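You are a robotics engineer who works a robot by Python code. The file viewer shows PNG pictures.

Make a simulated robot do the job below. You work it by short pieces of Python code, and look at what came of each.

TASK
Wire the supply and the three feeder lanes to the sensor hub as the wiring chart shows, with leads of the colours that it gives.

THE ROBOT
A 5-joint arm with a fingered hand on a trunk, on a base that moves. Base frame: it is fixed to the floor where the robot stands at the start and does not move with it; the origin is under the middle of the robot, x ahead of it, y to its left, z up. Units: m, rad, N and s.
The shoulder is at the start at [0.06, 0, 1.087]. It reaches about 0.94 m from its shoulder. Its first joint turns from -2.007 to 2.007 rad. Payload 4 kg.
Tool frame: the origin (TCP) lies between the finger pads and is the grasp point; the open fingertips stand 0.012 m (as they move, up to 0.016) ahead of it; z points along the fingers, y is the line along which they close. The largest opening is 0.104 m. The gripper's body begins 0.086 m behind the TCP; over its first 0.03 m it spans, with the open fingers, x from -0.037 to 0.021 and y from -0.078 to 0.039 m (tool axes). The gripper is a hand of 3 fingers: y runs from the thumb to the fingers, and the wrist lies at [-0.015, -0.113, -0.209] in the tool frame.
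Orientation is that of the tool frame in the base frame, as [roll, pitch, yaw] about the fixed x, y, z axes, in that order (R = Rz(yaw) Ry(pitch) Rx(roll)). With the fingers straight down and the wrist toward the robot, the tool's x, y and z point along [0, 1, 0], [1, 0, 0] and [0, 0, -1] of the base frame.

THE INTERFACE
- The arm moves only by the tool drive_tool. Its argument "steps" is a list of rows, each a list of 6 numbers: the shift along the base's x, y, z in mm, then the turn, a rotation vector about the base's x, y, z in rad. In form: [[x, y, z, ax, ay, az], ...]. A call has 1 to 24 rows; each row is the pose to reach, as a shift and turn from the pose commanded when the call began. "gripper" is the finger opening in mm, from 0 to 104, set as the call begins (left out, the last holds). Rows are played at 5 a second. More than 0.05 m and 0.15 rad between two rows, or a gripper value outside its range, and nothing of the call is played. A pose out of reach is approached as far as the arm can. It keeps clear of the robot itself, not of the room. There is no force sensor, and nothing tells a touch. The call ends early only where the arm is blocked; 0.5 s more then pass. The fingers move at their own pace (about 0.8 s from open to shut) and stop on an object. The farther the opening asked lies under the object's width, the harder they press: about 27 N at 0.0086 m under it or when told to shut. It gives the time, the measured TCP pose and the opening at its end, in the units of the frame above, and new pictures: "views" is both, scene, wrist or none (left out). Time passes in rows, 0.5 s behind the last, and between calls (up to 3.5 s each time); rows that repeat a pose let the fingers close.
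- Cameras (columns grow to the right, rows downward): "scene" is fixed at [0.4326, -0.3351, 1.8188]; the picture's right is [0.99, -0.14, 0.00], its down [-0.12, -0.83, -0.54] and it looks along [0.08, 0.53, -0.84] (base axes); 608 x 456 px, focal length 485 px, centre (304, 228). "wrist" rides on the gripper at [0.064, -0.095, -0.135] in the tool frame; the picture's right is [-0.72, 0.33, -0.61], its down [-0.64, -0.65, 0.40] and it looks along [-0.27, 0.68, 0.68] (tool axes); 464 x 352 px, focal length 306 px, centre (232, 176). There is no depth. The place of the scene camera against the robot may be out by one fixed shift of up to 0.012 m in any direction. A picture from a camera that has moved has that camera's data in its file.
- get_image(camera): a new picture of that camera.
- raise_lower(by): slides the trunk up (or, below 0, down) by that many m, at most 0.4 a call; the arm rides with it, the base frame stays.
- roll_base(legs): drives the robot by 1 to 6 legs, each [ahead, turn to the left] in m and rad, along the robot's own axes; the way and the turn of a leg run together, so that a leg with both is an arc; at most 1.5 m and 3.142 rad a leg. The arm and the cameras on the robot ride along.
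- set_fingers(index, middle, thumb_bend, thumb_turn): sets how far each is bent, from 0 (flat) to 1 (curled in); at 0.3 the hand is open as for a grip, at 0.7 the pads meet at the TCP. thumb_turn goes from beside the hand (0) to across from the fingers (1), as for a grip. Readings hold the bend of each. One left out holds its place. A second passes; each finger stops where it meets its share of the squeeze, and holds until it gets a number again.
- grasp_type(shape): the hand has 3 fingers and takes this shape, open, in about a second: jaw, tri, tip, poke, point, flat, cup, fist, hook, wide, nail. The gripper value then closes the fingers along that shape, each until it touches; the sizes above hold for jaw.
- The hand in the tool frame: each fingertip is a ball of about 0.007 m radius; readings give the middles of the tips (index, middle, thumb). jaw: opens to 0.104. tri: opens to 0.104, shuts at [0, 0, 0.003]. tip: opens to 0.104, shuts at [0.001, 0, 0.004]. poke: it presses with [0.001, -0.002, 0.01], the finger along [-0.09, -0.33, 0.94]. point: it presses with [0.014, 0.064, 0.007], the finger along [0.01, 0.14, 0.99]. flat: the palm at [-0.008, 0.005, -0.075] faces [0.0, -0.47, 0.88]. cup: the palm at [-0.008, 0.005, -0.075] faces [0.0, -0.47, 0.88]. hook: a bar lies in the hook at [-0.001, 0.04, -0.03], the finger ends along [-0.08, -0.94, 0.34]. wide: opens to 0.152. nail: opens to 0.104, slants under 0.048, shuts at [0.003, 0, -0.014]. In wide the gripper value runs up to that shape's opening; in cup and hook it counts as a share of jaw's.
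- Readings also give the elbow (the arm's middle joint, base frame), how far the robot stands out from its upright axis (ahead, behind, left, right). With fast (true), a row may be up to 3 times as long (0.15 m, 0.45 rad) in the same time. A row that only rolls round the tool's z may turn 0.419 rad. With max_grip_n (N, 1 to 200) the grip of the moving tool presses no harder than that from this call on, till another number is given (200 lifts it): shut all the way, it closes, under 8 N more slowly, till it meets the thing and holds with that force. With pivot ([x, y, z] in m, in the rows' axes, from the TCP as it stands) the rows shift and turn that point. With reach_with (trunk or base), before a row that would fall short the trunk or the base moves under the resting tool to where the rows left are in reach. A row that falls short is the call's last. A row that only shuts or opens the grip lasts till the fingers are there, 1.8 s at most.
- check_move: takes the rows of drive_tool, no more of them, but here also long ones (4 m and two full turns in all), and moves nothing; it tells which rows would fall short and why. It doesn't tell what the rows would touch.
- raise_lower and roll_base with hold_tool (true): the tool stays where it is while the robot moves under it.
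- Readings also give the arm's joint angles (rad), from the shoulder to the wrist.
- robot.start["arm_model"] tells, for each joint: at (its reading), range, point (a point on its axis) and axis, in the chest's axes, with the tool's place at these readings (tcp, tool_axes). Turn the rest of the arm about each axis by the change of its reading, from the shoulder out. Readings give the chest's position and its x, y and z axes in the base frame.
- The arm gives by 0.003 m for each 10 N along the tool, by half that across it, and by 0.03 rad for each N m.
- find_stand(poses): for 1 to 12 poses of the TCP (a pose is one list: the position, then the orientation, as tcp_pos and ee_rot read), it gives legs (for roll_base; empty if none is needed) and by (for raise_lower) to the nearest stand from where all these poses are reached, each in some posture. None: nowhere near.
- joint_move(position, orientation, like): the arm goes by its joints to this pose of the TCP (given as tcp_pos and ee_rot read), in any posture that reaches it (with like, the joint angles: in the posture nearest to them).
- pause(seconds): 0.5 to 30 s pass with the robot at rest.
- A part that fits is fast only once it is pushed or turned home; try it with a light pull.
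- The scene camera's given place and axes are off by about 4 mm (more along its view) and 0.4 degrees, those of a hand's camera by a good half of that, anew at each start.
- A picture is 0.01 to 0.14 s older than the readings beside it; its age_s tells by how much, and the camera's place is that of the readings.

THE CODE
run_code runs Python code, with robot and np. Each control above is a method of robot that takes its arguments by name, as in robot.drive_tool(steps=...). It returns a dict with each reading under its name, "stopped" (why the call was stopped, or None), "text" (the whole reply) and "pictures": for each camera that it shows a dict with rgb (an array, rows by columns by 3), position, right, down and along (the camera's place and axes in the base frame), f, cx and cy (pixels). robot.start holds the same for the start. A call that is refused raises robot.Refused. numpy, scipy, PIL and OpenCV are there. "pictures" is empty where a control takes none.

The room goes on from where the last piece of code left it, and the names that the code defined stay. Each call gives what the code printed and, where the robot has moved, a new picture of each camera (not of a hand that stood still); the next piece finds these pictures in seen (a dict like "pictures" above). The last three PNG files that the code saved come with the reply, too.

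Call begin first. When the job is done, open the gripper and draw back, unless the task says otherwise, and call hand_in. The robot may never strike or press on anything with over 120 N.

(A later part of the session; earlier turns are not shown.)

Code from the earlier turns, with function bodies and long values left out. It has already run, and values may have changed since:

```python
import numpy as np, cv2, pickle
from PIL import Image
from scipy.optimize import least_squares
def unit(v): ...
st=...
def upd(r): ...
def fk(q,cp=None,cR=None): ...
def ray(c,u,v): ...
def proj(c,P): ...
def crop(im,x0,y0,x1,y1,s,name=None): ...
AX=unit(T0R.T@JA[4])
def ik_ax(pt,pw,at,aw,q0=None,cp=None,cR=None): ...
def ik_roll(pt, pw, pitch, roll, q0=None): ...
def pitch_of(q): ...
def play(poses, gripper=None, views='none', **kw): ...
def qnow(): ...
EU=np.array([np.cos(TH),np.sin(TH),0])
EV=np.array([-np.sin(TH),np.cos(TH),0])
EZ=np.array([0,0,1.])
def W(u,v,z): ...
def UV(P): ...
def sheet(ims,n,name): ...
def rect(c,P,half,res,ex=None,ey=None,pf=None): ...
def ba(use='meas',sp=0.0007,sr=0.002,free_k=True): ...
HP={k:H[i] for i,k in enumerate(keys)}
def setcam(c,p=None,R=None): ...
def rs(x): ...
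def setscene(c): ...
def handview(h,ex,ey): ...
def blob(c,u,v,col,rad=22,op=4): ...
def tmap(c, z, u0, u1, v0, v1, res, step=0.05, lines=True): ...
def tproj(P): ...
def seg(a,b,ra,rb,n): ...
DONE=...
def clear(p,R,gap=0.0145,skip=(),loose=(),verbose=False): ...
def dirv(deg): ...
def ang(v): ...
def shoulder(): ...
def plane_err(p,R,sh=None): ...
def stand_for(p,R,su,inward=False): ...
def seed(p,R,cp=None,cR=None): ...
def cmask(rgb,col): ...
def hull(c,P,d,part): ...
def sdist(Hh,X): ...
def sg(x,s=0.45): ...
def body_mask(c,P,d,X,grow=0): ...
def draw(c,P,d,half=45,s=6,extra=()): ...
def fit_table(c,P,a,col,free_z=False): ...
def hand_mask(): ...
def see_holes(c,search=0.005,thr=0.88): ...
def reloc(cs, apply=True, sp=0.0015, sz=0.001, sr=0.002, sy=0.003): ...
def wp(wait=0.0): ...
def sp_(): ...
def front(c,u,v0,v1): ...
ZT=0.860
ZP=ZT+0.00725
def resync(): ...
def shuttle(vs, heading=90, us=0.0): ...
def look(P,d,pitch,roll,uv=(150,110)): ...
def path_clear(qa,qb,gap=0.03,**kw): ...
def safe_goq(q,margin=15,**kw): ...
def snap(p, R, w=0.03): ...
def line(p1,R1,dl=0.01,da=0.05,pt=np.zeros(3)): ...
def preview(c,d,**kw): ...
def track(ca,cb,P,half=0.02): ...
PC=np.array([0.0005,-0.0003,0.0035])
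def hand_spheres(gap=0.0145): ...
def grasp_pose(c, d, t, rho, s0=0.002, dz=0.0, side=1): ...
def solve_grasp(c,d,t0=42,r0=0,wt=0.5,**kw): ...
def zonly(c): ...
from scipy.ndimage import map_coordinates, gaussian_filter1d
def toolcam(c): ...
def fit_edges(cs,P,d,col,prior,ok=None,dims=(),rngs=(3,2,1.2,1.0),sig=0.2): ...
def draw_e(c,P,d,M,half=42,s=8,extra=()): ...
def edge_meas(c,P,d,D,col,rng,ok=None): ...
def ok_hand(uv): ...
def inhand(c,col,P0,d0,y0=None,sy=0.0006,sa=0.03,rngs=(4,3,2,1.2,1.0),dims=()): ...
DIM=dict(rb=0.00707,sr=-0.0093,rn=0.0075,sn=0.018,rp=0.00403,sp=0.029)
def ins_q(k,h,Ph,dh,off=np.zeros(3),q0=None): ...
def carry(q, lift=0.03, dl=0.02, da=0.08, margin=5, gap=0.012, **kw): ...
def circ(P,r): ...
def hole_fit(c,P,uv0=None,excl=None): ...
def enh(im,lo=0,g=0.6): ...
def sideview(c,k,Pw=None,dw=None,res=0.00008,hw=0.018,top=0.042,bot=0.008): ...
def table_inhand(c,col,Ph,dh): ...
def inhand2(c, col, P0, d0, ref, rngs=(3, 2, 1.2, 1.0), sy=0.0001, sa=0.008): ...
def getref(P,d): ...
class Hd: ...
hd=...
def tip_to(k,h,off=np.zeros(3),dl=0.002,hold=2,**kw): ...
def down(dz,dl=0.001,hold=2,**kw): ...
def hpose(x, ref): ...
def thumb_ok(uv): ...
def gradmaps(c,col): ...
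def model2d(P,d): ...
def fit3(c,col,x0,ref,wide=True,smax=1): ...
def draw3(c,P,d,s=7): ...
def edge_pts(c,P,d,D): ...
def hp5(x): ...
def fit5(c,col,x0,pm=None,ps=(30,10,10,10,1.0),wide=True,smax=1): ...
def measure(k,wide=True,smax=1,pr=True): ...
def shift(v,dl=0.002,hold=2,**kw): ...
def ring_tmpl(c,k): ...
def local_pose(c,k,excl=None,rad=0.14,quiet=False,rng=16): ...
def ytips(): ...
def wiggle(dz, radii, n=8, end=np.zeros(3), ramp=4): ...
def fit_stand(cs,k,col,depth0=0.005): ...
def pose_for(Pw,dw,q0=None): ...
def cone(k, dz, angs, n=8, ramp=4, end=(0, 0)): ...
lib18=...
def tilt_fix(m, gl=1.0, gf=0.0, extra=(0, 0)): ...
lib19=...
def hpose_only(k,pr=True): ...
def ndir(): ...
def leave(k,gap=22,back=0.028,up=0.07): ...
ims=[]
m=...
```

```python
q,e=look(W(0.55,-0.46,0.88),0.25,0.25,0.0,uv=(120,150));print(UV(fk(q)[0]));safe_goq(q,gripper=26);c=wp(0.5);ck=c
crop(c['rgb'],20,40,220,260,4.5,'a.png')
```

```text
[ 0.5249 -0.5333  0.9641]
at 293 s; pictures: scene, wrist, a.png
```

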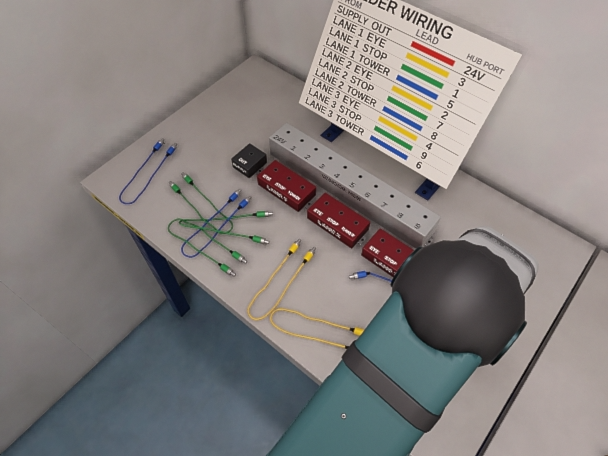

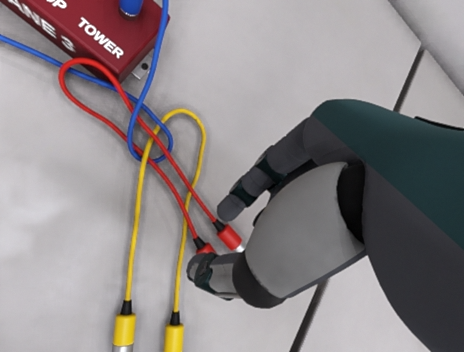

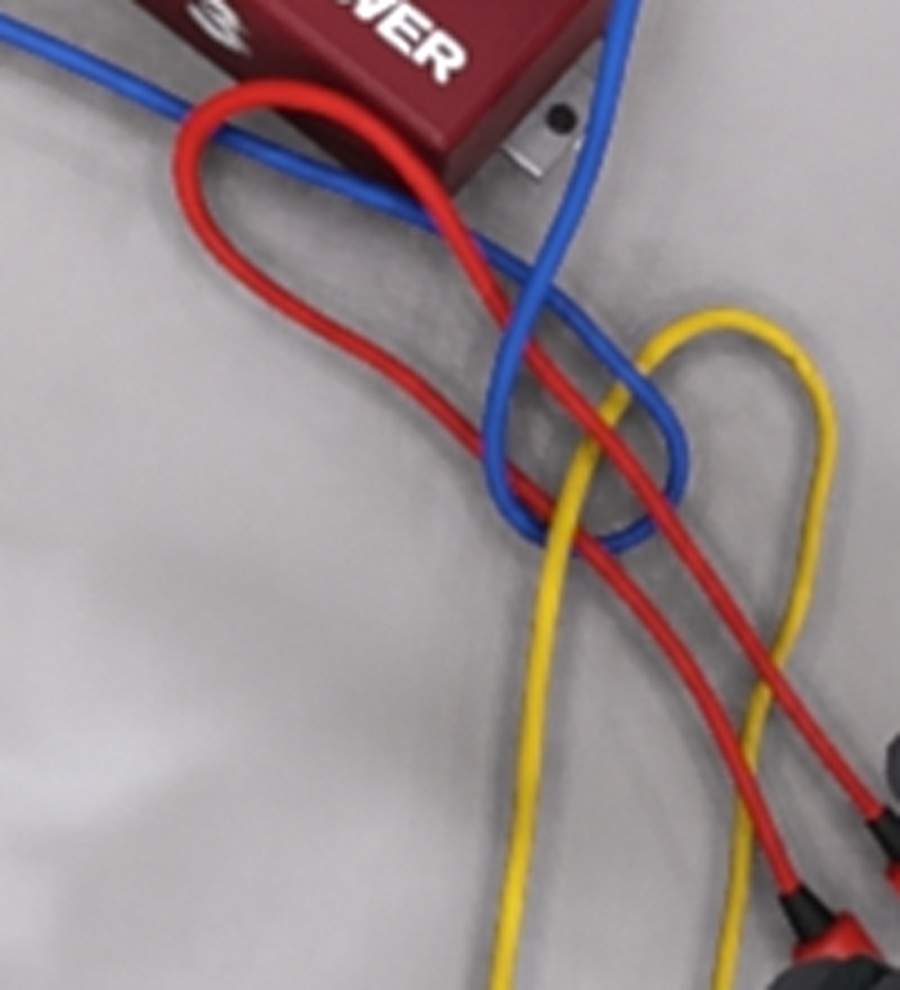

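```python
def ins_pose(k,r,t,depth=0.011,s=0.001):
    t=np.radians(t);d=np.array([np.cos(t),0,np.sin(t)]);nt=np.array([np.sin(t),0,-np.cos(t)]);ey=np.array([0,1.,0])
    def mk(az):
        zh=dirv(az);return np.array([-EZ,np.cross(EZ,zh),-zh]).T@np.array([d,ey,nt])
    az=r-ang(mk(0)@AX);R=mk(az);return HP[k]+EZ*(DIM['sp']-depth-s)-R@PC,R
sv=dict(DONE)
for k,nb in [('H5',['H4']),('H5',['H6']),('H5',['2E','2S','2T','1T']),('2S',['2E']),('2S',['2T']),('2S',['H3','H4','H5','H6'])]:
    DONE.clear();DONE.update({j:'b' for j in nb})
    for t in (42,52):
        print(k,nb,t,[(r,[x for x in clear(*ins_pose(k,r,t),0.018) if 'plug' in x[2]][:1]) for r in ()],
          ' '.join('%d:%.0f'%(r,min([x[0] for x in clear(*ins_pose(k,r,t),0.018) if 'plug' in x[2]]+[30])) for r in range(-50,71,10)))
DONE.clear();DONE.update(sv)
print(np.linalg.det(ins_pose('H5',0,45)[1]),clear(*ins_pose('H5',0,45),0.018))
```

```text
H5 ['H4'] 42 [] -50:16 -40:15 -30:10 -20:4 -10:-4 0:-8 10:-5 20:-3 30:1 40:5 50:9 60:13 70:16
H5 ['H4'] 52 [] -50:17 -40:30 -30:30 -20:12 -10:5 0:-1 10:-3 20:-3 30:-0 40:3 50:6 60:10 70:14
H5 ['H6'] 42 [] -50:30 -40:30 -30:30 -20:26 -10:23 0:21 10:18 20:16 30:14 40:8 50:3 60:-1 70:-4
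H5 ['H6'] 52 [] -50:30 -40:30 -30:30 -20:30 -10:25 0:22 10:19 20:17 30:15 40:10 50:5 60:1 70:-2
H5 ['2E', '2S', '2T', '1T'] 42 [] -50:30 -40:30 -30:30 -20:30 -10:30 0:30 10:30 20:30 30:30 40:30 50:30 60:30 70:30
H5 ['2E', '2S', '2T', '1T'] 52 [] -50:30 -40:30 -30:30 -20:30 -10:30 0:30 10:30 20:30 30:30 40:30 50:30 60:30 70:30
2S ['2E'] 42 [] -50:15 -40:14 -30:10 -20:4 -10:-3 0:-8 10:-7 20:-4 30:-0 40:3 50:7 60:11 70:14
2S ['2E'] 52 [] -50:16 -40:22 -30:17 -20:11 -10:4 0:-1 10:-5 20:-5 30:-2 40:1 50:4 60:8 70:12
2S ['2T'] 42 [] -50:30 -40:30 -30:30 -20:30 -10:22 0:19 10:16 20:14 30:12 40:7 50:2 60:-3 70:-6
2S ['2T'] 52 [] -50:30 -40:30 -30:30 -20:30 -10:23 0:20 10:17 20:15 30:13 40:8 50:3 60:-1 70:-3
2S ['H3', 'H4', 'H5', 'H6'] 42 [] -50:30 -40:30 -30:30 -20:30 -10:30 0:30 10:30 20:30 30:30 40:30 50:30 60:30 70:30
2S ['H3', 'H4', 'H5', 'H6'] 52 [] -50:30 -40:30 -30:30 -20:30 -10:30 0:30 10:30 20:30 30:30 40:30 50:30 60:30 70:30
0.9999999999999998 [(9.7, 'tips', 'HUB'), (16.6, 'fing', 'HUB'), (20.7, 'thumb', 'HUB'), (26.0, 'mid', 'chart'), (38.1, 'fing', 'chart')]
at 293 s; pictures: none, as the robot has not moved
```

```python
lib20 = r'''
def find_plugs(c,mask=True,cols='ygbr',u=(0.28,0.95),v=(-0.8,0.39),res=0.001):
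    C=W(np.mean(u),np.mean(v),ZP);im=rect(c,C,((u[1]-u[0])/2,(v[1]-v[0])/2),res);h,w=im.shape[:2];out=[]
    for col in cols:
        m=cmask(im,col);b=(m>(0.25 if col!='r' else 0.42))
        if col=='r': b&=im[...,0]>135
        b=cv2.morphologyEx(b.astype(np.uint8),cv2.MORPH_OPEN,cv2.getStructuringElement(cv2.MORPH_ELLIPSE,(11,11)))
        n,L,S,Ce=cv2.connectedComponentsWithStats(b)
        for i in range(1,n):
            if not 150<S[i,4]<700: continue
            P=C+(Ce[i][0]-(w-1)/2)*res*EU+(Ce[i][1]-(h-1)/2)*res*EV
            if (P-c['position'])@c['along']<0.05: continue
            uv=proj(c,P);H_,W_=c['rgb'].shape[:2]
            if not(12<uv[0]<W_-12 and 12<uv[1]<H_-12): continue
            q=UV(P)
            if q[0]>0.585 and -0.44<q[1]<0.125: continue
            A=np.arange(0,360,5);g=c['rgb'].astype(float).max(-1)
            sc=[]
            for a in A:
                X=proj(c,P+np.array([-0.0135,-0.015,-0.0165,0.014,0.016,0.022])[:,None]*dirv(a));x=map_coordinates(g,[X[:,1]-.5,X[:,0]-.5],order=1,mode='nearest')
                sc.append(x[:3].mean()-0.3*x[3:].mean())
            a=A[np.argmin(sc)]
            try: P,d,e,gr=fit_table(c,P,a,col)
            except Exception: continue
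            out.append((col,P,d,e))
    for i,(col,P,d,e) in enumerate(out): print(i,col,'U %.4f V %.4f ang %.1f err %.2f'%(*UV(P)[:2],ang(d),e))
    return out
def top(u,v,d=0.34,pitch=0.25,roll=0.0,uv=(125,150),margin=15):
    q,e=look(W(u,v,ZP),d,pitch,roll,uv=uv);assert e<0.003,(e,q);safe_goq(q,margin=margin,dl=0.04,da=0.13);return wp(0.5)
'''
open('lib20.py','w').write(lib20);exec(lib20)
c=top(0.47,-0.55,0.32,0.2);L=find_plugs(c)
```

```text
0 y U 0.4548 V -0.5820 ang -150.2 err 0.12
1 y U 0.4447 V -0.5428 ang -150.4 err 0.12
2 r U 0.5474 V -0.5796 ang -101.9 err 0.11
3 r U 0.5230 V -0.5720 ang -110.1 err 0.11
at 295 s; pictures: scene, wrist
```

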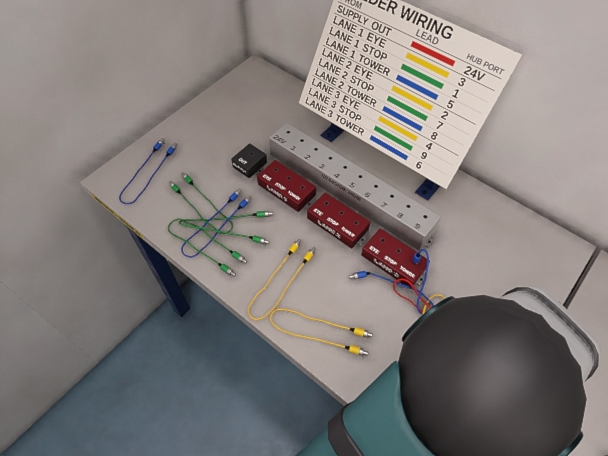

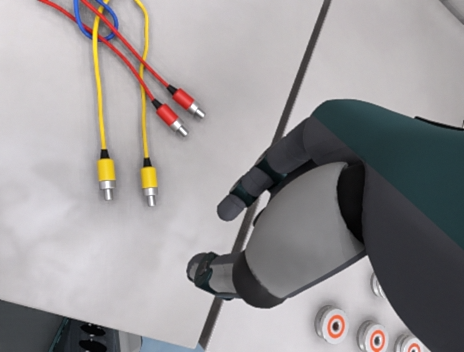

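```python
lib21 = r'''
def near_plugs(L,P): return [(l[1],l[2]) for l in L if 0.005<np.linalg.norm(l[1]-P)<0.25]
def pinch(P,d,t0=42,side=1,gap=25,dy=0.0,F=8,F2=14,dz=-0.0007,lift=0.02,r0=0,wt=0.5,s0=0.002,loose=(),hover=0.03,margin=8):
    p,R,x=solve_grasp(P,d,t0=t0,r0=r0,wt=wt,dz=dz,side=side,s0=s0);q,e=seed(p,R)
    print('t,rho',np.round(x,1),'q',np.round(q,2),'e %.4f'%e,clear(p,R,gap*1e-3,loose=loose)[:3]);assert e<0.001
    o=R[:,1]*[1,1,0]*dy
    qa,e=snap(p+o+hover*EZ,R)
    qb,e=snap(p+o+(hover+0.03)*EZ,R)
    if np.linalg.norm(st.Cp-p)>0.1: safe_goq(qb,margin=margin,gripper=gap,dl=0.04,da=0.13)
    safe_goq(qa,margin=margin,gripper=gap)
    P1=line(p+o+0.002*EZ,R,dl=0.005);play(P1)
    play(line(p,R,dl=0.002)+[(p,R)]*2);e0=st.err[2];g0=wp()
    play([(p,R)]*8,gripper=0,max_grip_n=F);g1=wp();print('closed gap %.1f held up %.1f %.1f'%(st.gap*1e3,e0,st.err[2]),st.tips[[0,2]].ravel())
    P1=line(p+lift*EZ,R,dl=0.005);play(P1);play([P1[-1]]*3,gripper=0,max_grip_n=F2);g2=wp();print('lifted gap %.1f'%(st.gap*1e3),st.tips[[0,2]].ravel())
    hd.t=x[0];hd.side=side;hd.g=(g0,g1,g2)
    return [crop(c['rgb'],160,185,280,285,3) for c in (g0,g1,g2)]
def moveto(p,dl=0.015,R=None,margin=5,**kw):
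    # straight line of the TCP, hand's pitch and roll kept
    q=qnow();pi=pitch_of(q);p0=st.Cp.copy();n=int(np.ceil(np.linalg.norm(p-p0)/dl));P=[]
    pi1,ro1=(pi,q[4]) if R is None else R;ro=q[4];n=max(n,1,int(np.ceil((abs(pi1-pi)+abs(ro1-ro))/0.08)))
    for k in range(1,n+1):
        q,e=ik_roll(np.zeros(3),p0+(p-p0)*k/n,pi+(pi1-pi)*k/n,ro+(ro1-ro)*k/n,q);assert e<0.001,(e,q,k,n);P.append(fk(q))
    m=min(clear(a,b,0.012)[0] for a,b in P);assert m[0]>margin,m
    return play(P+[P[-1]],**kw)
'''
open('lib21.py','w').write(lib21);exec(lib21)
P,d=L[2][1:3]
ims=pinch(P,d,t0=0,side=-1,gap=24,dy=0.006,wt=0.1,loose=near_plugs(L,P),F2=16)
sheet(ims,3,'a.png')
```

```text
t,rho [-2.3 -0. ] q [ 1.73  1.08  1.83 -0.41  0.07] e 0.0000 [(-8.5, 'tips', 'loose2'), (-0.7, 'tips', 'table'), (2.8, 'thumb', 'loose2')]
closed gap 12.4 held up 1.7 0.6 [ 0.0007  0.0104  0.0031 -0.0001 -0.0145  0.0037]
lifted gap 12.1 [ 0.0006  0.0098  0.0031  0.0006 -0.0134  0.0019]
at 305 s; pictures: scene, wrist, a.png
```

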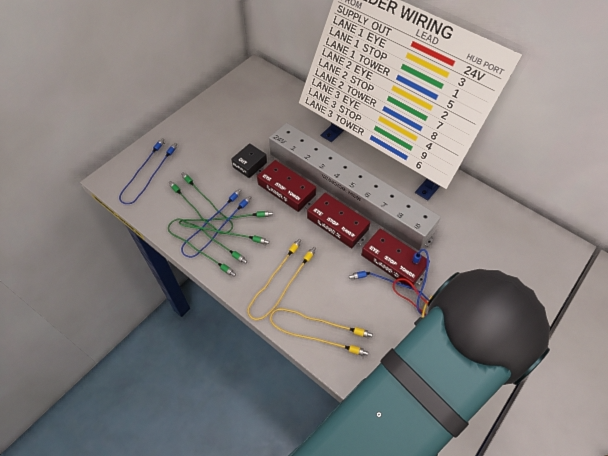

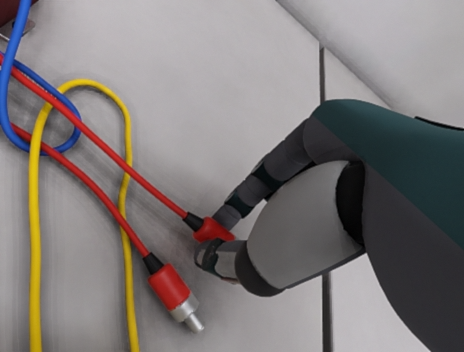

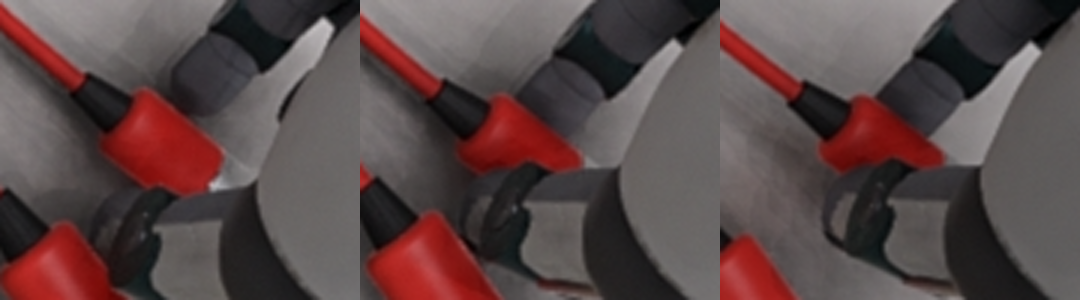

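```python
ims=[]
for u,v,z in [(0.53,-0.66,0.94),(0.50,-0.70,1.02),(0.47,-0.68,1.10)]:
    moveto(W(u,v,z),dl=0.012);ims.append(wp()['rgb']);print(st.gap)
sheet(ims,3,'a.png')
```

```text
0.0121
Traceback (most recent call last):
  File "code60", line 4, in <module>
    moveto(W(u,v,z),dl=0.012);ims.append(wp()['rgb']);print(st.gap)
    ~~~~~~^^^^^^^^^^^^^^^^^^^
AssertionError: (np.float64(0.004033596851079105), array([ 1.9348,  0.7021,  2.0375, -0.2449,  0.0647]), 6, 8)
at 307 s; pictures: scene, wrist
```

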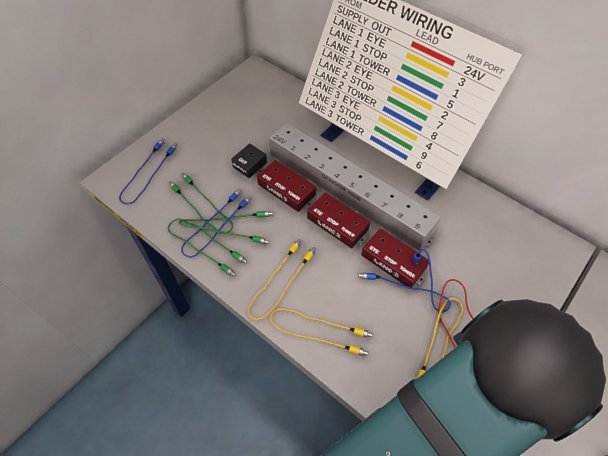

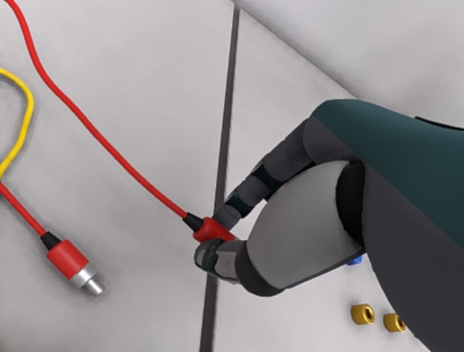

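```python
s1=sp_();crop(s1['rgb'],350,240,510,400,6,'a.png');print(UV(st.Cp))
```

```text
[ 0.53 -0.66  0.94]
at 308 s; pictures: a.png
```

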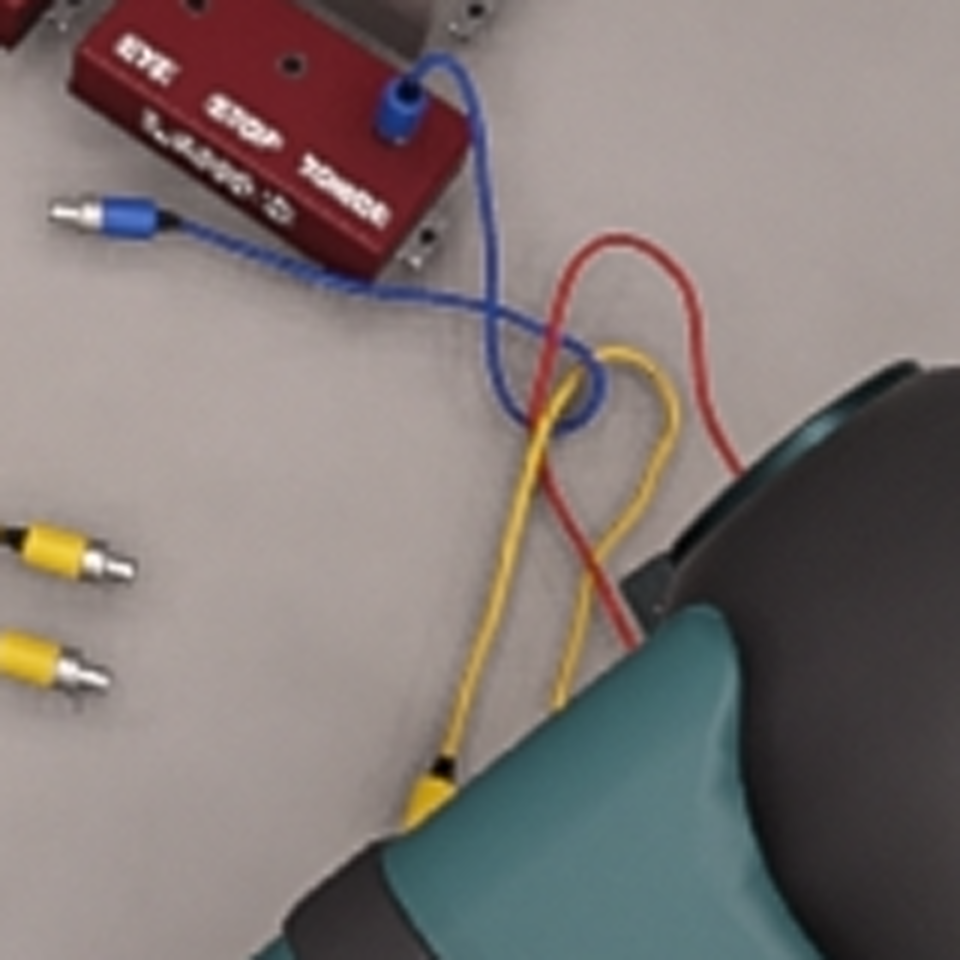

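```python
moveto(W(0.52,-0.62,1.02),dl=0.015);moveto(W(0.50,-0.45,1.08),dl=0.015);moveto(W(0.50,-0.30,1.13),dl=0.015);ims=[wp()['rgb']]
moveto(W(0.50,-0.25,1.18),dl=0.01);ims.append(wp()['rgb']);print(st.gap)
s1=sp_();crop(s1['rgb'],330,220,510,420,5,'a.png')
```

```text
0.0101
at 319 s; pictures: scene, wrist, a.png
```

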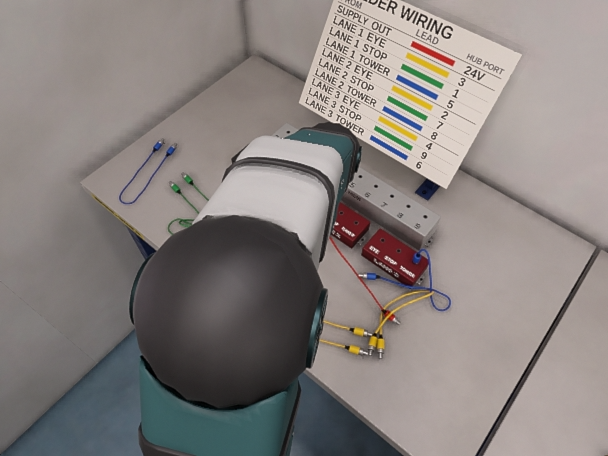

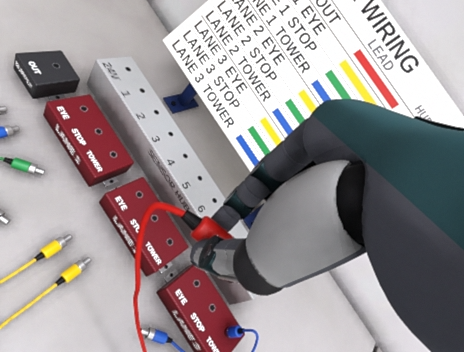

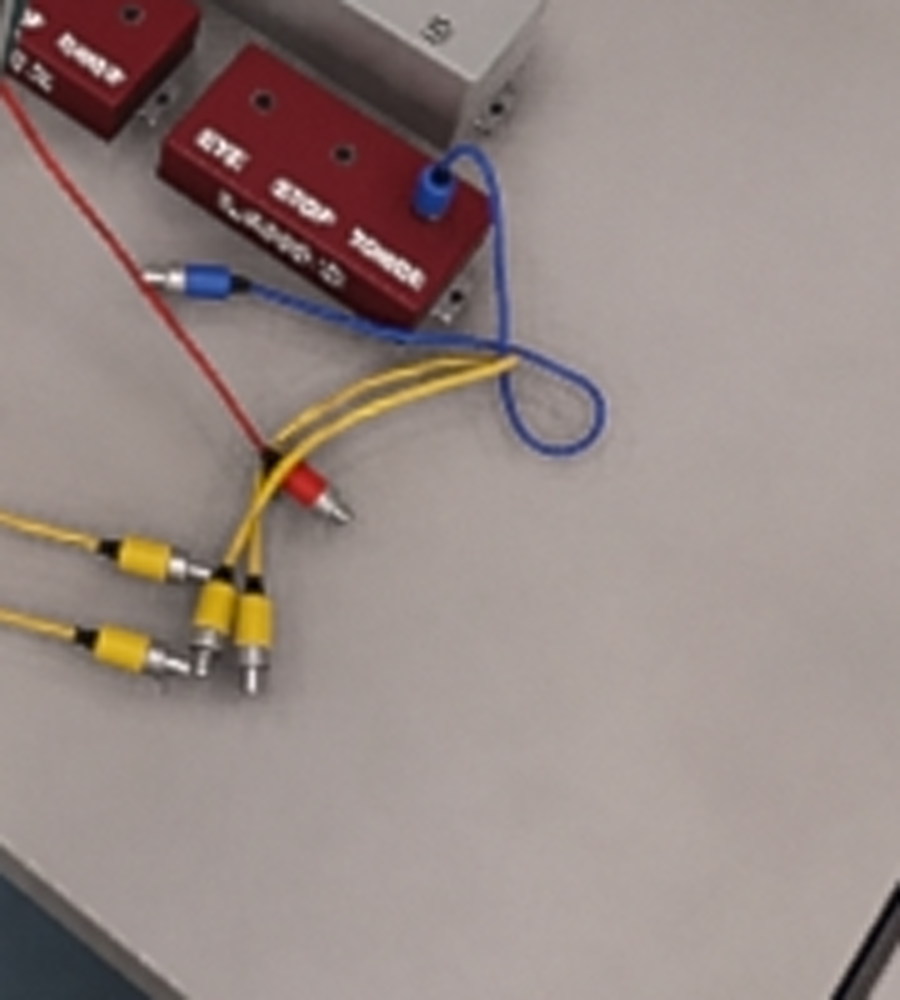

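```python
moveto(W(0.50,-0.25,1.22),dl=0.008);s1=sp_()
moveto(W(0.50,-0.25,1.27),dl=0.008,R=(0.9,qnow()[4]));s2=sp_();print(st.gap,st.r['elbow'])
sheet([crop(s['rgb'],320,200,480,380,4) for s in (s1,s2)],2,'a.png')
```

```text
0.0101 [0.3788, -0.2961, 1.614]
at 326 s; pictures: scene, wrist, a.png
```

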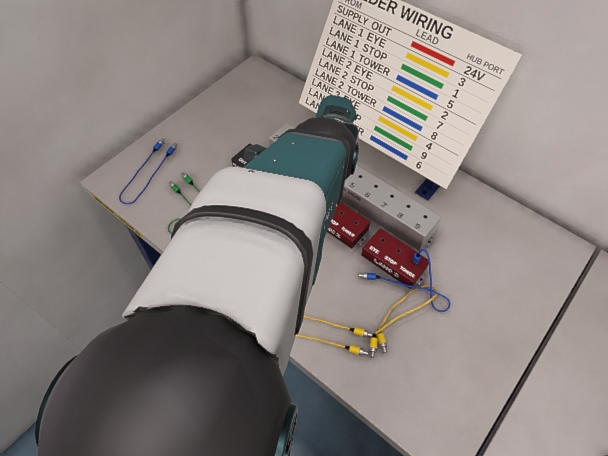

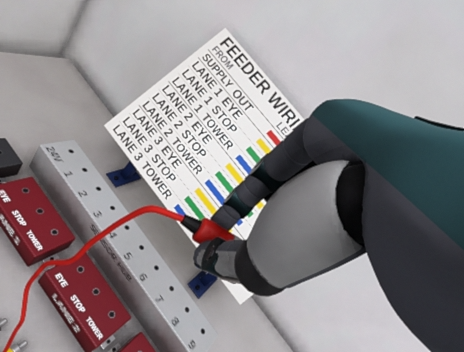

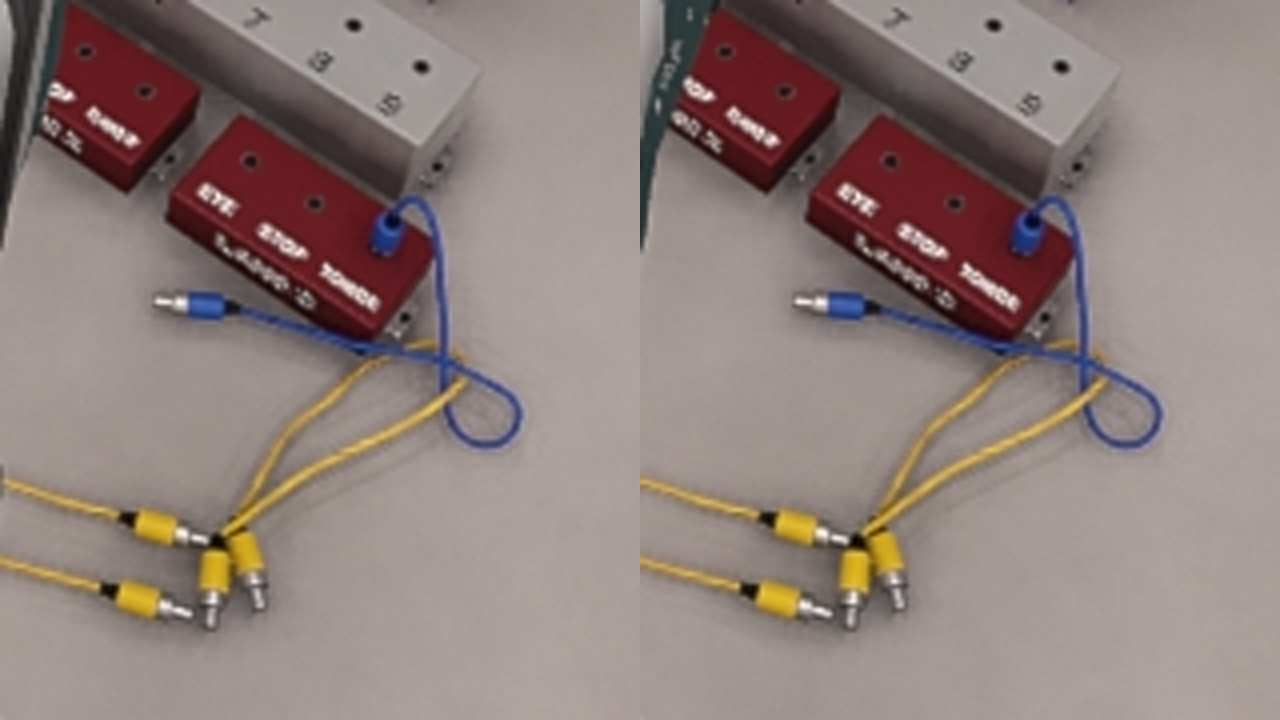

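```python
moveto(W(0.52,-0.28,1.43),dl=0.015,R=(1.3,qnow()[4]));print(st.r['elbow'],st.q)
upd(robot.pause(seconds=2))
shuttle(-0.05)
moveto(W(0.70,0.25,1.43),dl=0.012,R=(1.4,qnow()[4]));upd(robot.pause(seconds=4));print(st.gap,st.q)
```

```text
[0.3499, -0.3712, 1.6291] [ 1.182 -0.073  2.047 -0.133  0.066]
shoulder [-0.0036 -0.0569  1.2863] heading 90.7
0.011 [ 1.192  0.485  1.375 -0.115  0.068]
at 344 s; pictures: scene, wrist
```

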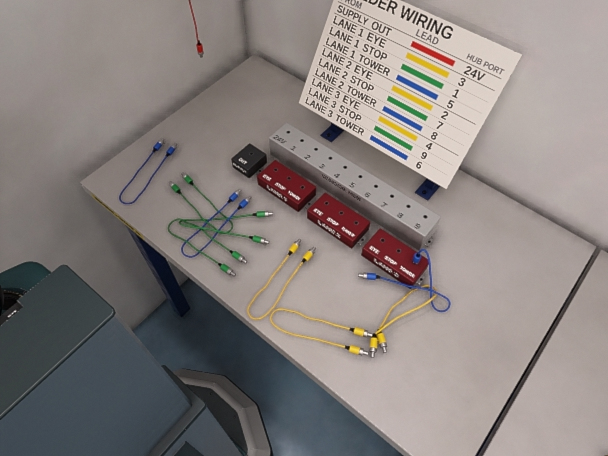

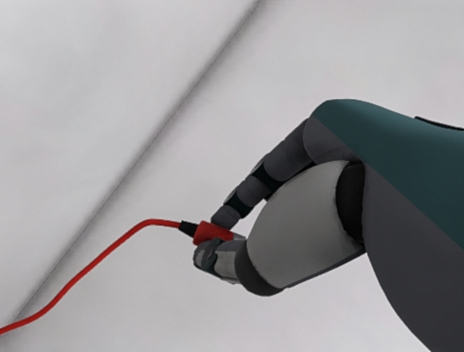

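```python
s1=sp_();o,dd=ray(s1,199.5,48.5);T=st.Cp+st.CR@np.array([0.035,0,0]);tt=((T-o)[:2]@dd[:2])/(dd[:2]@dd[:2]);print('hanging plug',UV(o+tt*dd),UV(T))
moveto(W(0.72,0.12,1.43),dl=0.012,R=(1.4,-2.2));shuttle(0.07)
moveto(W(0.76,0.28,1.40),dl=0.01,R=(1.4,-2.2));upd(robot.pause(seconds=4));print(st.gap,st.q,UV(st.CR[:,0]))
s1=sp_()
```

```text
hanging plug [0.6876 0.2821 1.0826] [0.6871 0.2825 1.4323]
shoulder [-0.0037  0.0714  1.2868] heading 90.4
0.0108 [ 1.265  0.593  1.414 -0.269 -2.199] [ 0.0508 -0.6022 -0.7967]
at 363 s; pictures: scene, wrist
```

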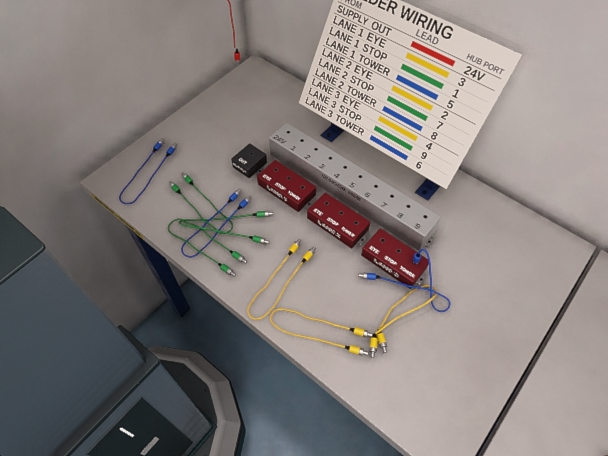

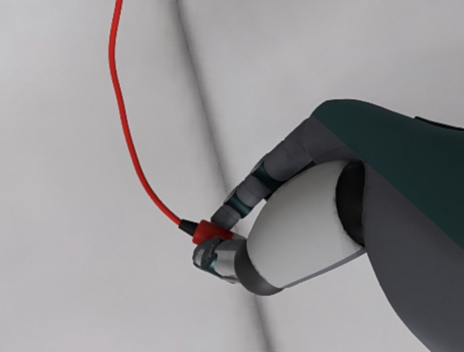

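```python
o,dd=ray(s1,237,55);T=st.Cp+st.CR@np.array([0.025,0,0]);tt=((T-o)[:2]@dd[:2])/(dd[:2]@dd[:2]);print('hanging plug',UV(o+tt*dd),UV(T))
Lh=st.Cp[2]-(o+tt*dd)[2];z0=ZT+Lh+0.03;print(Lh,z0)
moveto(W(0.765,0.30,z0+0.005),dl=0.01,R=(1.2,-2.2));upd(robot.pause(seconds=2))
moveto(W(0.73,0.225,z0-0.055),dl=0.01,R=(1.05,-2.2))
moveto(W(0.695,0.175,z0-0.13),dl=0.01,R=(0.85,-2.2))
s1=sp_();crop(s1['rgb'],130,20,330,200,4,'a.png')
```

```text
hanging plug [0.7761 0.252  1.0264] [0.7613 0.2649 1.3801]
0.3735692454278978 1.2635692454278977
at 377 s; pictures: scene, wrist, a.png
```

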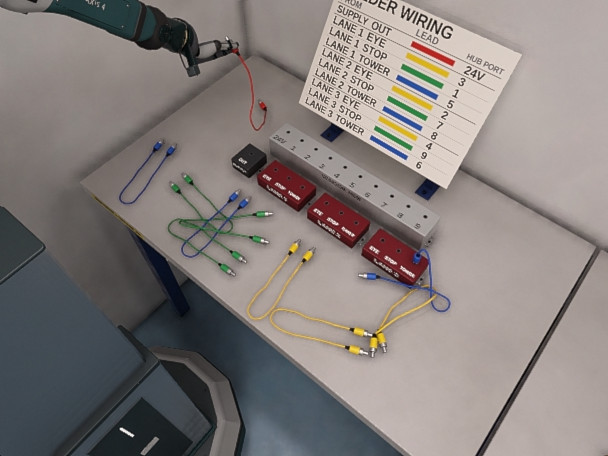

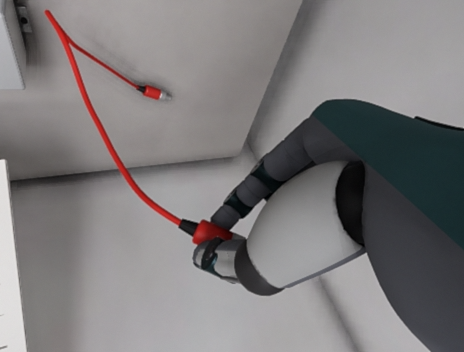

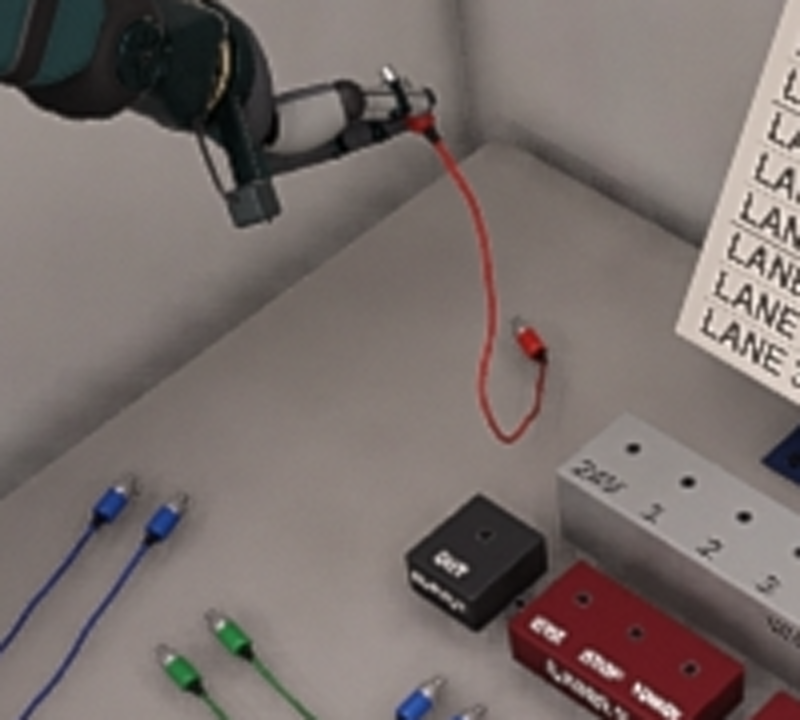

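```python
moveto(W(0.63,0.18,1.04),dl=0.012,R=(0.55,-2.3))
moveto(W(0.60,0.235,0.94),dl=0.012,R=(0.2,-2.4))
moveto(W(0.595,0.255,0.90),dl=0.01,R=(0.03,-2.4));print(ang(-st.CR[:,0]),-st.CR[2,0],clear(st.Cp,st.CR,0.014))
def lowest(gap=0.0145):
    T=hand_spheres(gap)['tips'];return ((st.Cp+T[:,:3]@st.CR.T)[:,2]-T[:,3]).min()-ZT
moveto(st.Cp-EZ*(lowest()-0.004),dl=0.005,margin=0)
play([(st.Cp,st.CR)]*4,gripper=20);moveto(st.Cp+0.08*EZ,dl=0.015,margin=-3)
c=top(0.66,0.24,0.36,0.35,uv=(130,140));L=find_plugs(c)
```

```text
67.77688582556533 0.020028841353439894 [(21.2, 'tips', 'table'), (24.7, 'fing', 'table'), (34.5, 'mid', 'table'), (59.4, 'thumb', 'table'), (73.1, 'wrist', 'wall')]
0 g U 0.4859 V 0.1658 ang 80.3 err 0.14
1 r U 0.7964 V 0.1976 ang 63.3 err 0.10
2 r U 0.6014 V 0.2540 ang 86.6 err 0.09
at 394 s; pictures: scene, wrist
```

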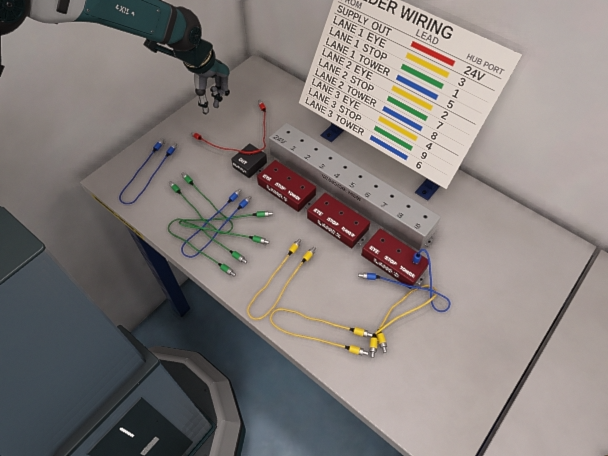

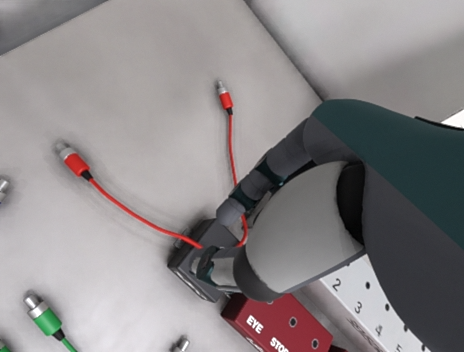

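```python
lib22 = r'''
def safe_pose(z=1.10,u=0.45):
    # hand high, straight out from the shoulder
    q=qnow()
    if st.Cp[2]<z-0.03: moveto(st.Cp*[1,1,0]+EZ*z,dl=0.025,margin=-5)
    v=UV(shoulder())[1];q,e=ik_roll(np.zeros(3),W(u,v,z),0.5,0.0,qnow());safe_goq(q,dl=0.04,da=0.13)
def reloc_at(v,u=0.68,d=0.33):
    sh=UV(shoulder());D=np.hypot(u-sh[0],v-sh[1]);pitch=float(np.clip((D-0.58)*2.2+0.3,0.3,0.9))
    q,e=look(W(u,v,0.91),d,pitch,0.0);assert e<0.003;safe_goq(q,dl=0.04,da=0.13);c=wp(0.5);reloc([c]);return c
def stand(P,d,t0=42,side=1,inward=False,r0=0):
    p,R=grasp_pose(P,d,t0,r0,side=side);vs,rr=stand_for(p,R,0.0,inward);print('stand V %.3f r %.1f'%(vs,rr));return vs
def pick(P,d,col,t0=42,loose=(),gap=25,dy=0.0,r0=0,wt=0.5,view=None,**kw):
    q=preview(P,d,t0=t0,r0=r0,wt=wt) if view is None else view
    qa,e=snap(fk(q)[0]+0.05*EZ,fk(q)[1]);safe_goq(qa,dl=0.04,da=0.13,gripper=gap);safe_goq(q,margin=5);c=wp(0.5)
    P1,d1,e,g=fit_table(c,P,ang(d),col);print('preview',np.round(UV(P1-P)*1000,1),'%.1f'%(ang(d1)-ang(d)),'err %.2f'%e)
    im=draw(c,P1,d1,40,3.75)
    if e<0.16 and np.linalg.norm(P1-P)<0.006: P=0.4*P+0.6*P1;d=unit(d+d1)
    else: assert np.linalg.norm(P1-P)<0.004,'plug not where expected'
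    ims=pinch(P,d,t0=t0,gap=gap,dy=dy,loose=loose,r0=r0,wt=wt,**kw);hd.col=col
    y=ytips()+0.9;hd.pm=[hd.t+0.3,-2,2.2,-1.5,y];hd.ps=[1,3,4,6,0.5]
    hd.x,sc=fit5(hd.g[2],col,hd.pm,pm=hd.pm,ps=hd.ps);hd.P,hd.d=hp5(hd.x);hd.bias=np.zeros(3);print('in hand',np.round(hd.x,1),'sc %.0f'%sc)
    hd.pm[4]=(y+hd.x[4])/2
    Image.fromarray(np.hstack([im,ims[0],cv2.resize(draw3(hd.g[2],hd.P,hd.d),(415,300))])).save('a.png')
'''
open('lib22.py','w').write(lib22);exec(lib22)
P,d=L[2][1:3];RED2=L[1][1:3]
vs=stand(P,d);safe_pose();shuttle(vs);c=reloc_at(0.0);
c=top(0.58,0.22,0.36,0.6);L=find_plugs(c)
```

```text
stand V -0.268 r 38.2
shoulder [-0.0009 -0.2674  1.2858] heading 90.6
reloc holes [['H0', 'H1', 'H2', 'H8', 'H9', '1E', '1S', '1T', '2T']] shift UV [ 1.0938 -1.1198 -0.4401] rot [1.0941 0.7755 1.1558] cost 2.9
0 g U 0.4864 V 0.1661 ang 80.5 err 0.09
1 b U 0.5192 V 0.0427 ang 5.5 err 0.10
2 b U 0.5210 V 0.2737 ang 14.5 err 0.11
3 b U 0.5100 V 0.3119 ang 14.5 err 0.10
4 r U 0.7957 V 0.1973 ang 66.2 err 0.16
5 r U 0.6031 V 0.2555 ang 94.3 err 0.13
at 404 s; pictures: scene, wrist
```

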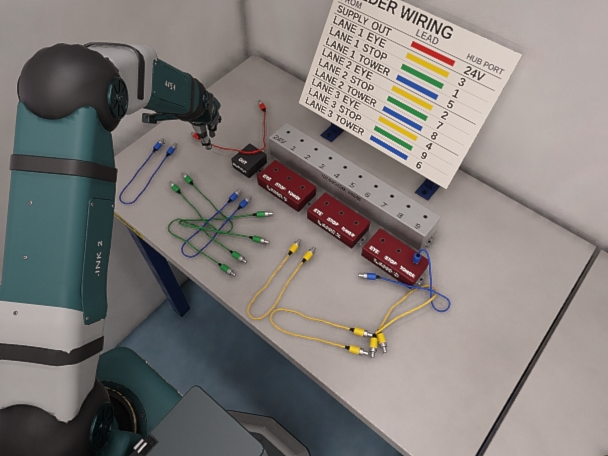

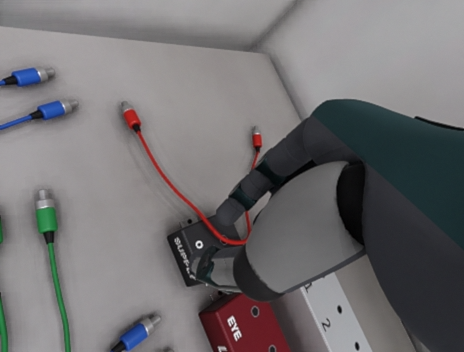

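```python
cA=c;P,d=L[5][1:3];d=dirv(86)
q=preview(P,d);qa,e=snap(fk(q)[0]+0.05*EZ,fk(q)[1]);safe_goq(qa,gripper=25);safe_goq(q,margin=5);cB=wp(0.5)
P3,d3,e,g=fit_table([cA,cB],P,86,'r',True);print(UV(P3),ang(d3),np.degrees(np.arcsin(d3[2])),e,g)
sheet([draw(c_,P3,d3,40,6) for c_ in (cA,cB)],2,'a.png')
```

```text
[0.5991 0.2516 0.875 ] 88.14654346417363 -10.377252376775141 0.13248759581648778 -0.027283694549117415
at 408 s; pictures: scene, wrist, a.png
```

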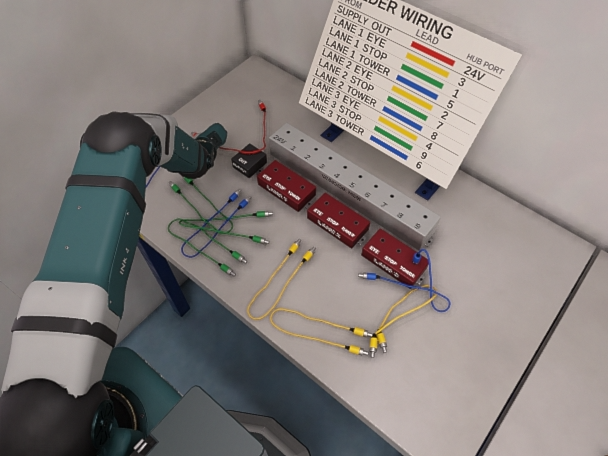

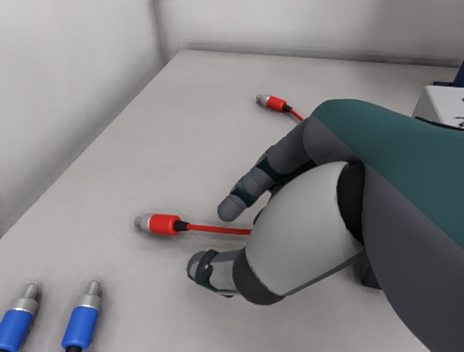

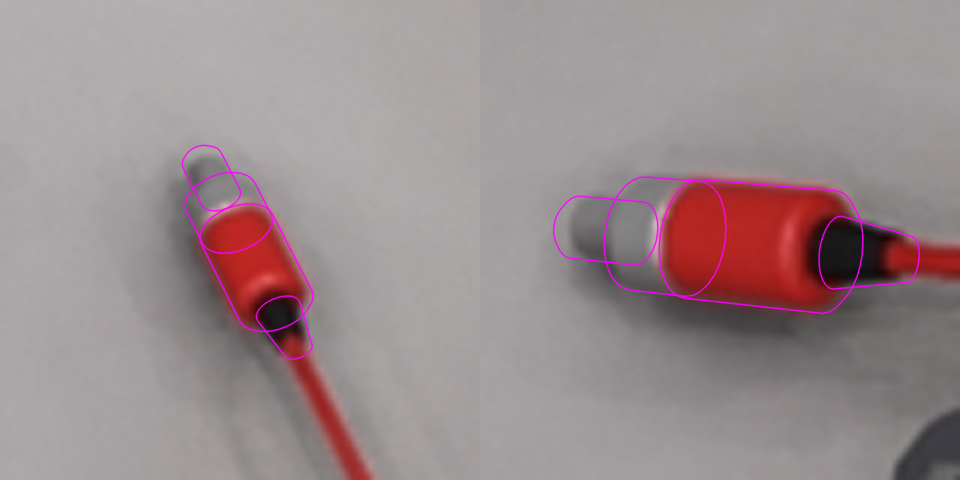

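```python
lib23 = r'''
PARTS={'body':[(-0.0095,0.0061),(-0.0085,0.00707),(0.010,0.00707)],'nut':[(0.010,0.0075),(0.018,0.0075)],'pin':[(0.018,0.004),(0.028,0.004),(0.029,0.0031)],'rel':[(-0.0192,0.0028),(-0.0095,0.0043)]}
def rest_z(th):
    return ZT+max(0.0075*np.cos(th)+0.0175*np.sin(th),0.0037*np.cos(th)+0.0288*np.sin(th),0.00707*np.cos(th)-0.009*np.sin(th))
def fit_lying(cs,P,a,col,th0=0,free=False):
    P=np.array(P,float);x=np.array([0,0,a,th0,0.2,0.])
    def pose(x):
        th=np.radians(x[3]);return (P+x[0]*1e-3*EU+x[1]*1e-3*EV)*[1,1,0]+EZ*(rest_z(th)+x[5]*1e-3),dirv(x[2])*np.cos(th)-EZ*np.sin(th)
    for it in range(3):
        dat=[]
        for c in cs:
            h,w=c['rgb'].shape[:2];G=np.stack(np.meshgrid(np.arange(w)+.5,np.arange(h)+.5),-1).reshape(-1,2)
            Pp,d=pose(x);k=np.linalg.norm(G-proj(c,Pp),axis=1)<50;G=G[k];M=cmask(c['rgb'],col).ravel()[k];V=c['rgb'].max(-1).ravel()[k].astype(float)
            k=(sdist(hull(c,Pp,d,'body'),G)<(5 if it==0 else 2.5));lev=np.percentile(M[k],80)
            k2=(sdist(hull(c,Pp,d,'rel'),G)<(4 if it==0 else 2.5))&(sdist(hull(c,Pp,d,'body'),G)>0.5)
            lo,hi=np.percentile(V[k2],[5,65]);dat.append((c,G[k],np.clip(M[k]/lev,0,1),G[k2],np.clip((hi-V[k2])/(hi-lo),0,1)))
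        def res(x):
            Pp,d=pose(x);out=[[x[4]*2,x[5]*(0.02 if free else 1.5)]]
            for c,G,M,G2,M2 in dat: out+=[body_mask(c,Pp,d,G,x[4])-M,0.8*(sg(sdist(hull(c,Pp,d,'rel'),G2))-M2)]
            return np.concatenate(out)
        s=least_squares(res,x,x_scale=[1,1,3,3,1,1],loss='soft_l1',f_scale=0.2);x=s.x
    Pp,d=pose(x);return Pp,d,np.sqrt(np.mean(s.fun**2)),x[3]
def pinch3(P,d,t0=42,gap=25,F=8,F2=14,s0=0.002,lift=0.02,loose=(),wt=0.5,r0=0,dy=0.0,side=1,**kw):
    # plug may be tilted tip down
    th=np.degrees(np.arcsin(-d[2]));dh=unit(d*[1,1,0]);X=P+s0*d
    dz=max(-0.0007,X[2]-ZT-0.0078-0.0025)
    ims=pinch(X-s0*dh,dh,t0=t0-th,gap=gap,F=F,F2=F2,s0=s0,lift=lift,loose=loose,dz=dz,wt=wt,r0=r0,dy=dy,side=side,**kw);hd.t+=th;return ims
def after_pinch(col,ims,st_=1.0):
    hd.col=col;y=ytips()+0.9;hd.pm=[hd.t+0.3,-1.5,2.2,-1.5,y];hd.ps=[st_,3,4,6,0.5]
    hd.x,sc=fit5(hd.g[2],col,hd.pm,pm=hd.pm,ps=hd.ps);hd.P,hd.d=hp5(hd.x);hd.bias=np.zeros(3);print('in hand',np.round(hd.x,1),'sc %.0f'%sc,'prior t %.1f y %.1f'%(hd.t,y))
    hd.pm[4]=(y+hd.x[4])/2;hd.pm[0]=hd.x[0];hd.ps[0]=1.0
    Image.fromarray(np.hstack([ims[0],ims[1],cv2.resize(draw3(hd.g[2],hd.P,hd.d),(415,300))])).save('a.png')
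'''
open('lib23.py','w').write(lib23);exec(lib23)
for cs in ([cA],[cB],[cA,cB]):
    P3,d3,e,th=fit_lying(cs,P3,88,'r',15);print(UV(P3),ang(d3),th,e)
sheet([draw(c_,P3,d3,40,6) for c_ in (cA,cB)],2,'a.png')
```

```text
[0.6018 0.2542 0.8693] 89.5486588582827 6.098836241248937 0.17453914467617634
[0.6022 0.2538 0.8707] 86.57906317377768 11.625980577365041 0.14656727752716336
[0.6016 0.2534 0.8712] 85.82497585434099 12.84166147269853 0.17077002671594385
at 408 s; pictures: a.png
```

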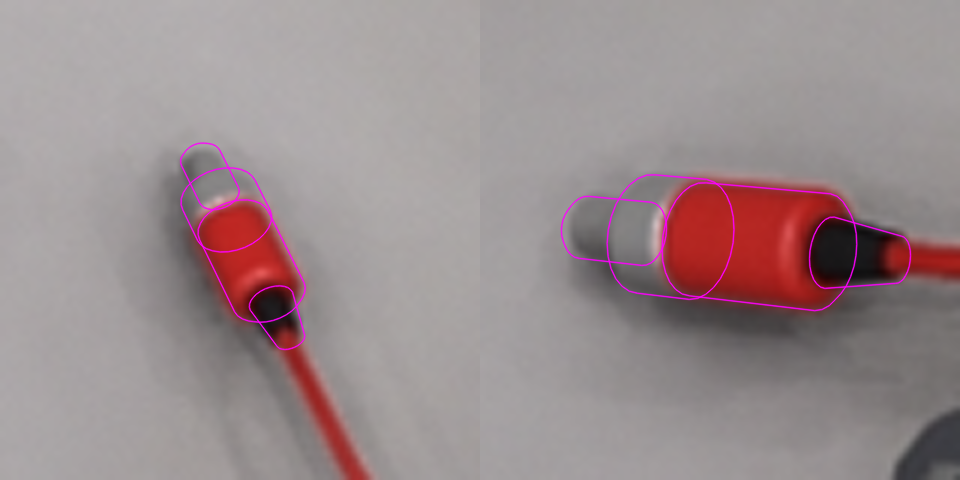

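```python
P3,d3,e,th=fit_lying([cB],P3,86,'r',14)
ims=pinch3(P3,d3,t0=47,wt=0.7,s0=0.001);after_pinch('r',ims,4)
```

```text
t,rho [40.  -2.1] q [ 0.92  1.58  0.77 -0.09  0.98] e 0.0000 [(-0.0, 'tips', 'table'), (9.4, 'fing', 'table'), (14.8, 'thumb', 'table')]
closed gap 9.3 held up 3.3 2.8 [ 0.001   0.0106  0.0038  0.0002 -0.0121  0.0033]
lifted gap 6.6 [ 0.0002  0.0118  0.0037 -0.0006 -0.0127  0.0029]
in hand [57.3  0.6  2.1 -3.5  1. ] sc 20 prior t 51.6 y 0.9
at 416 s; pictures: scene, wrist, a.png
```

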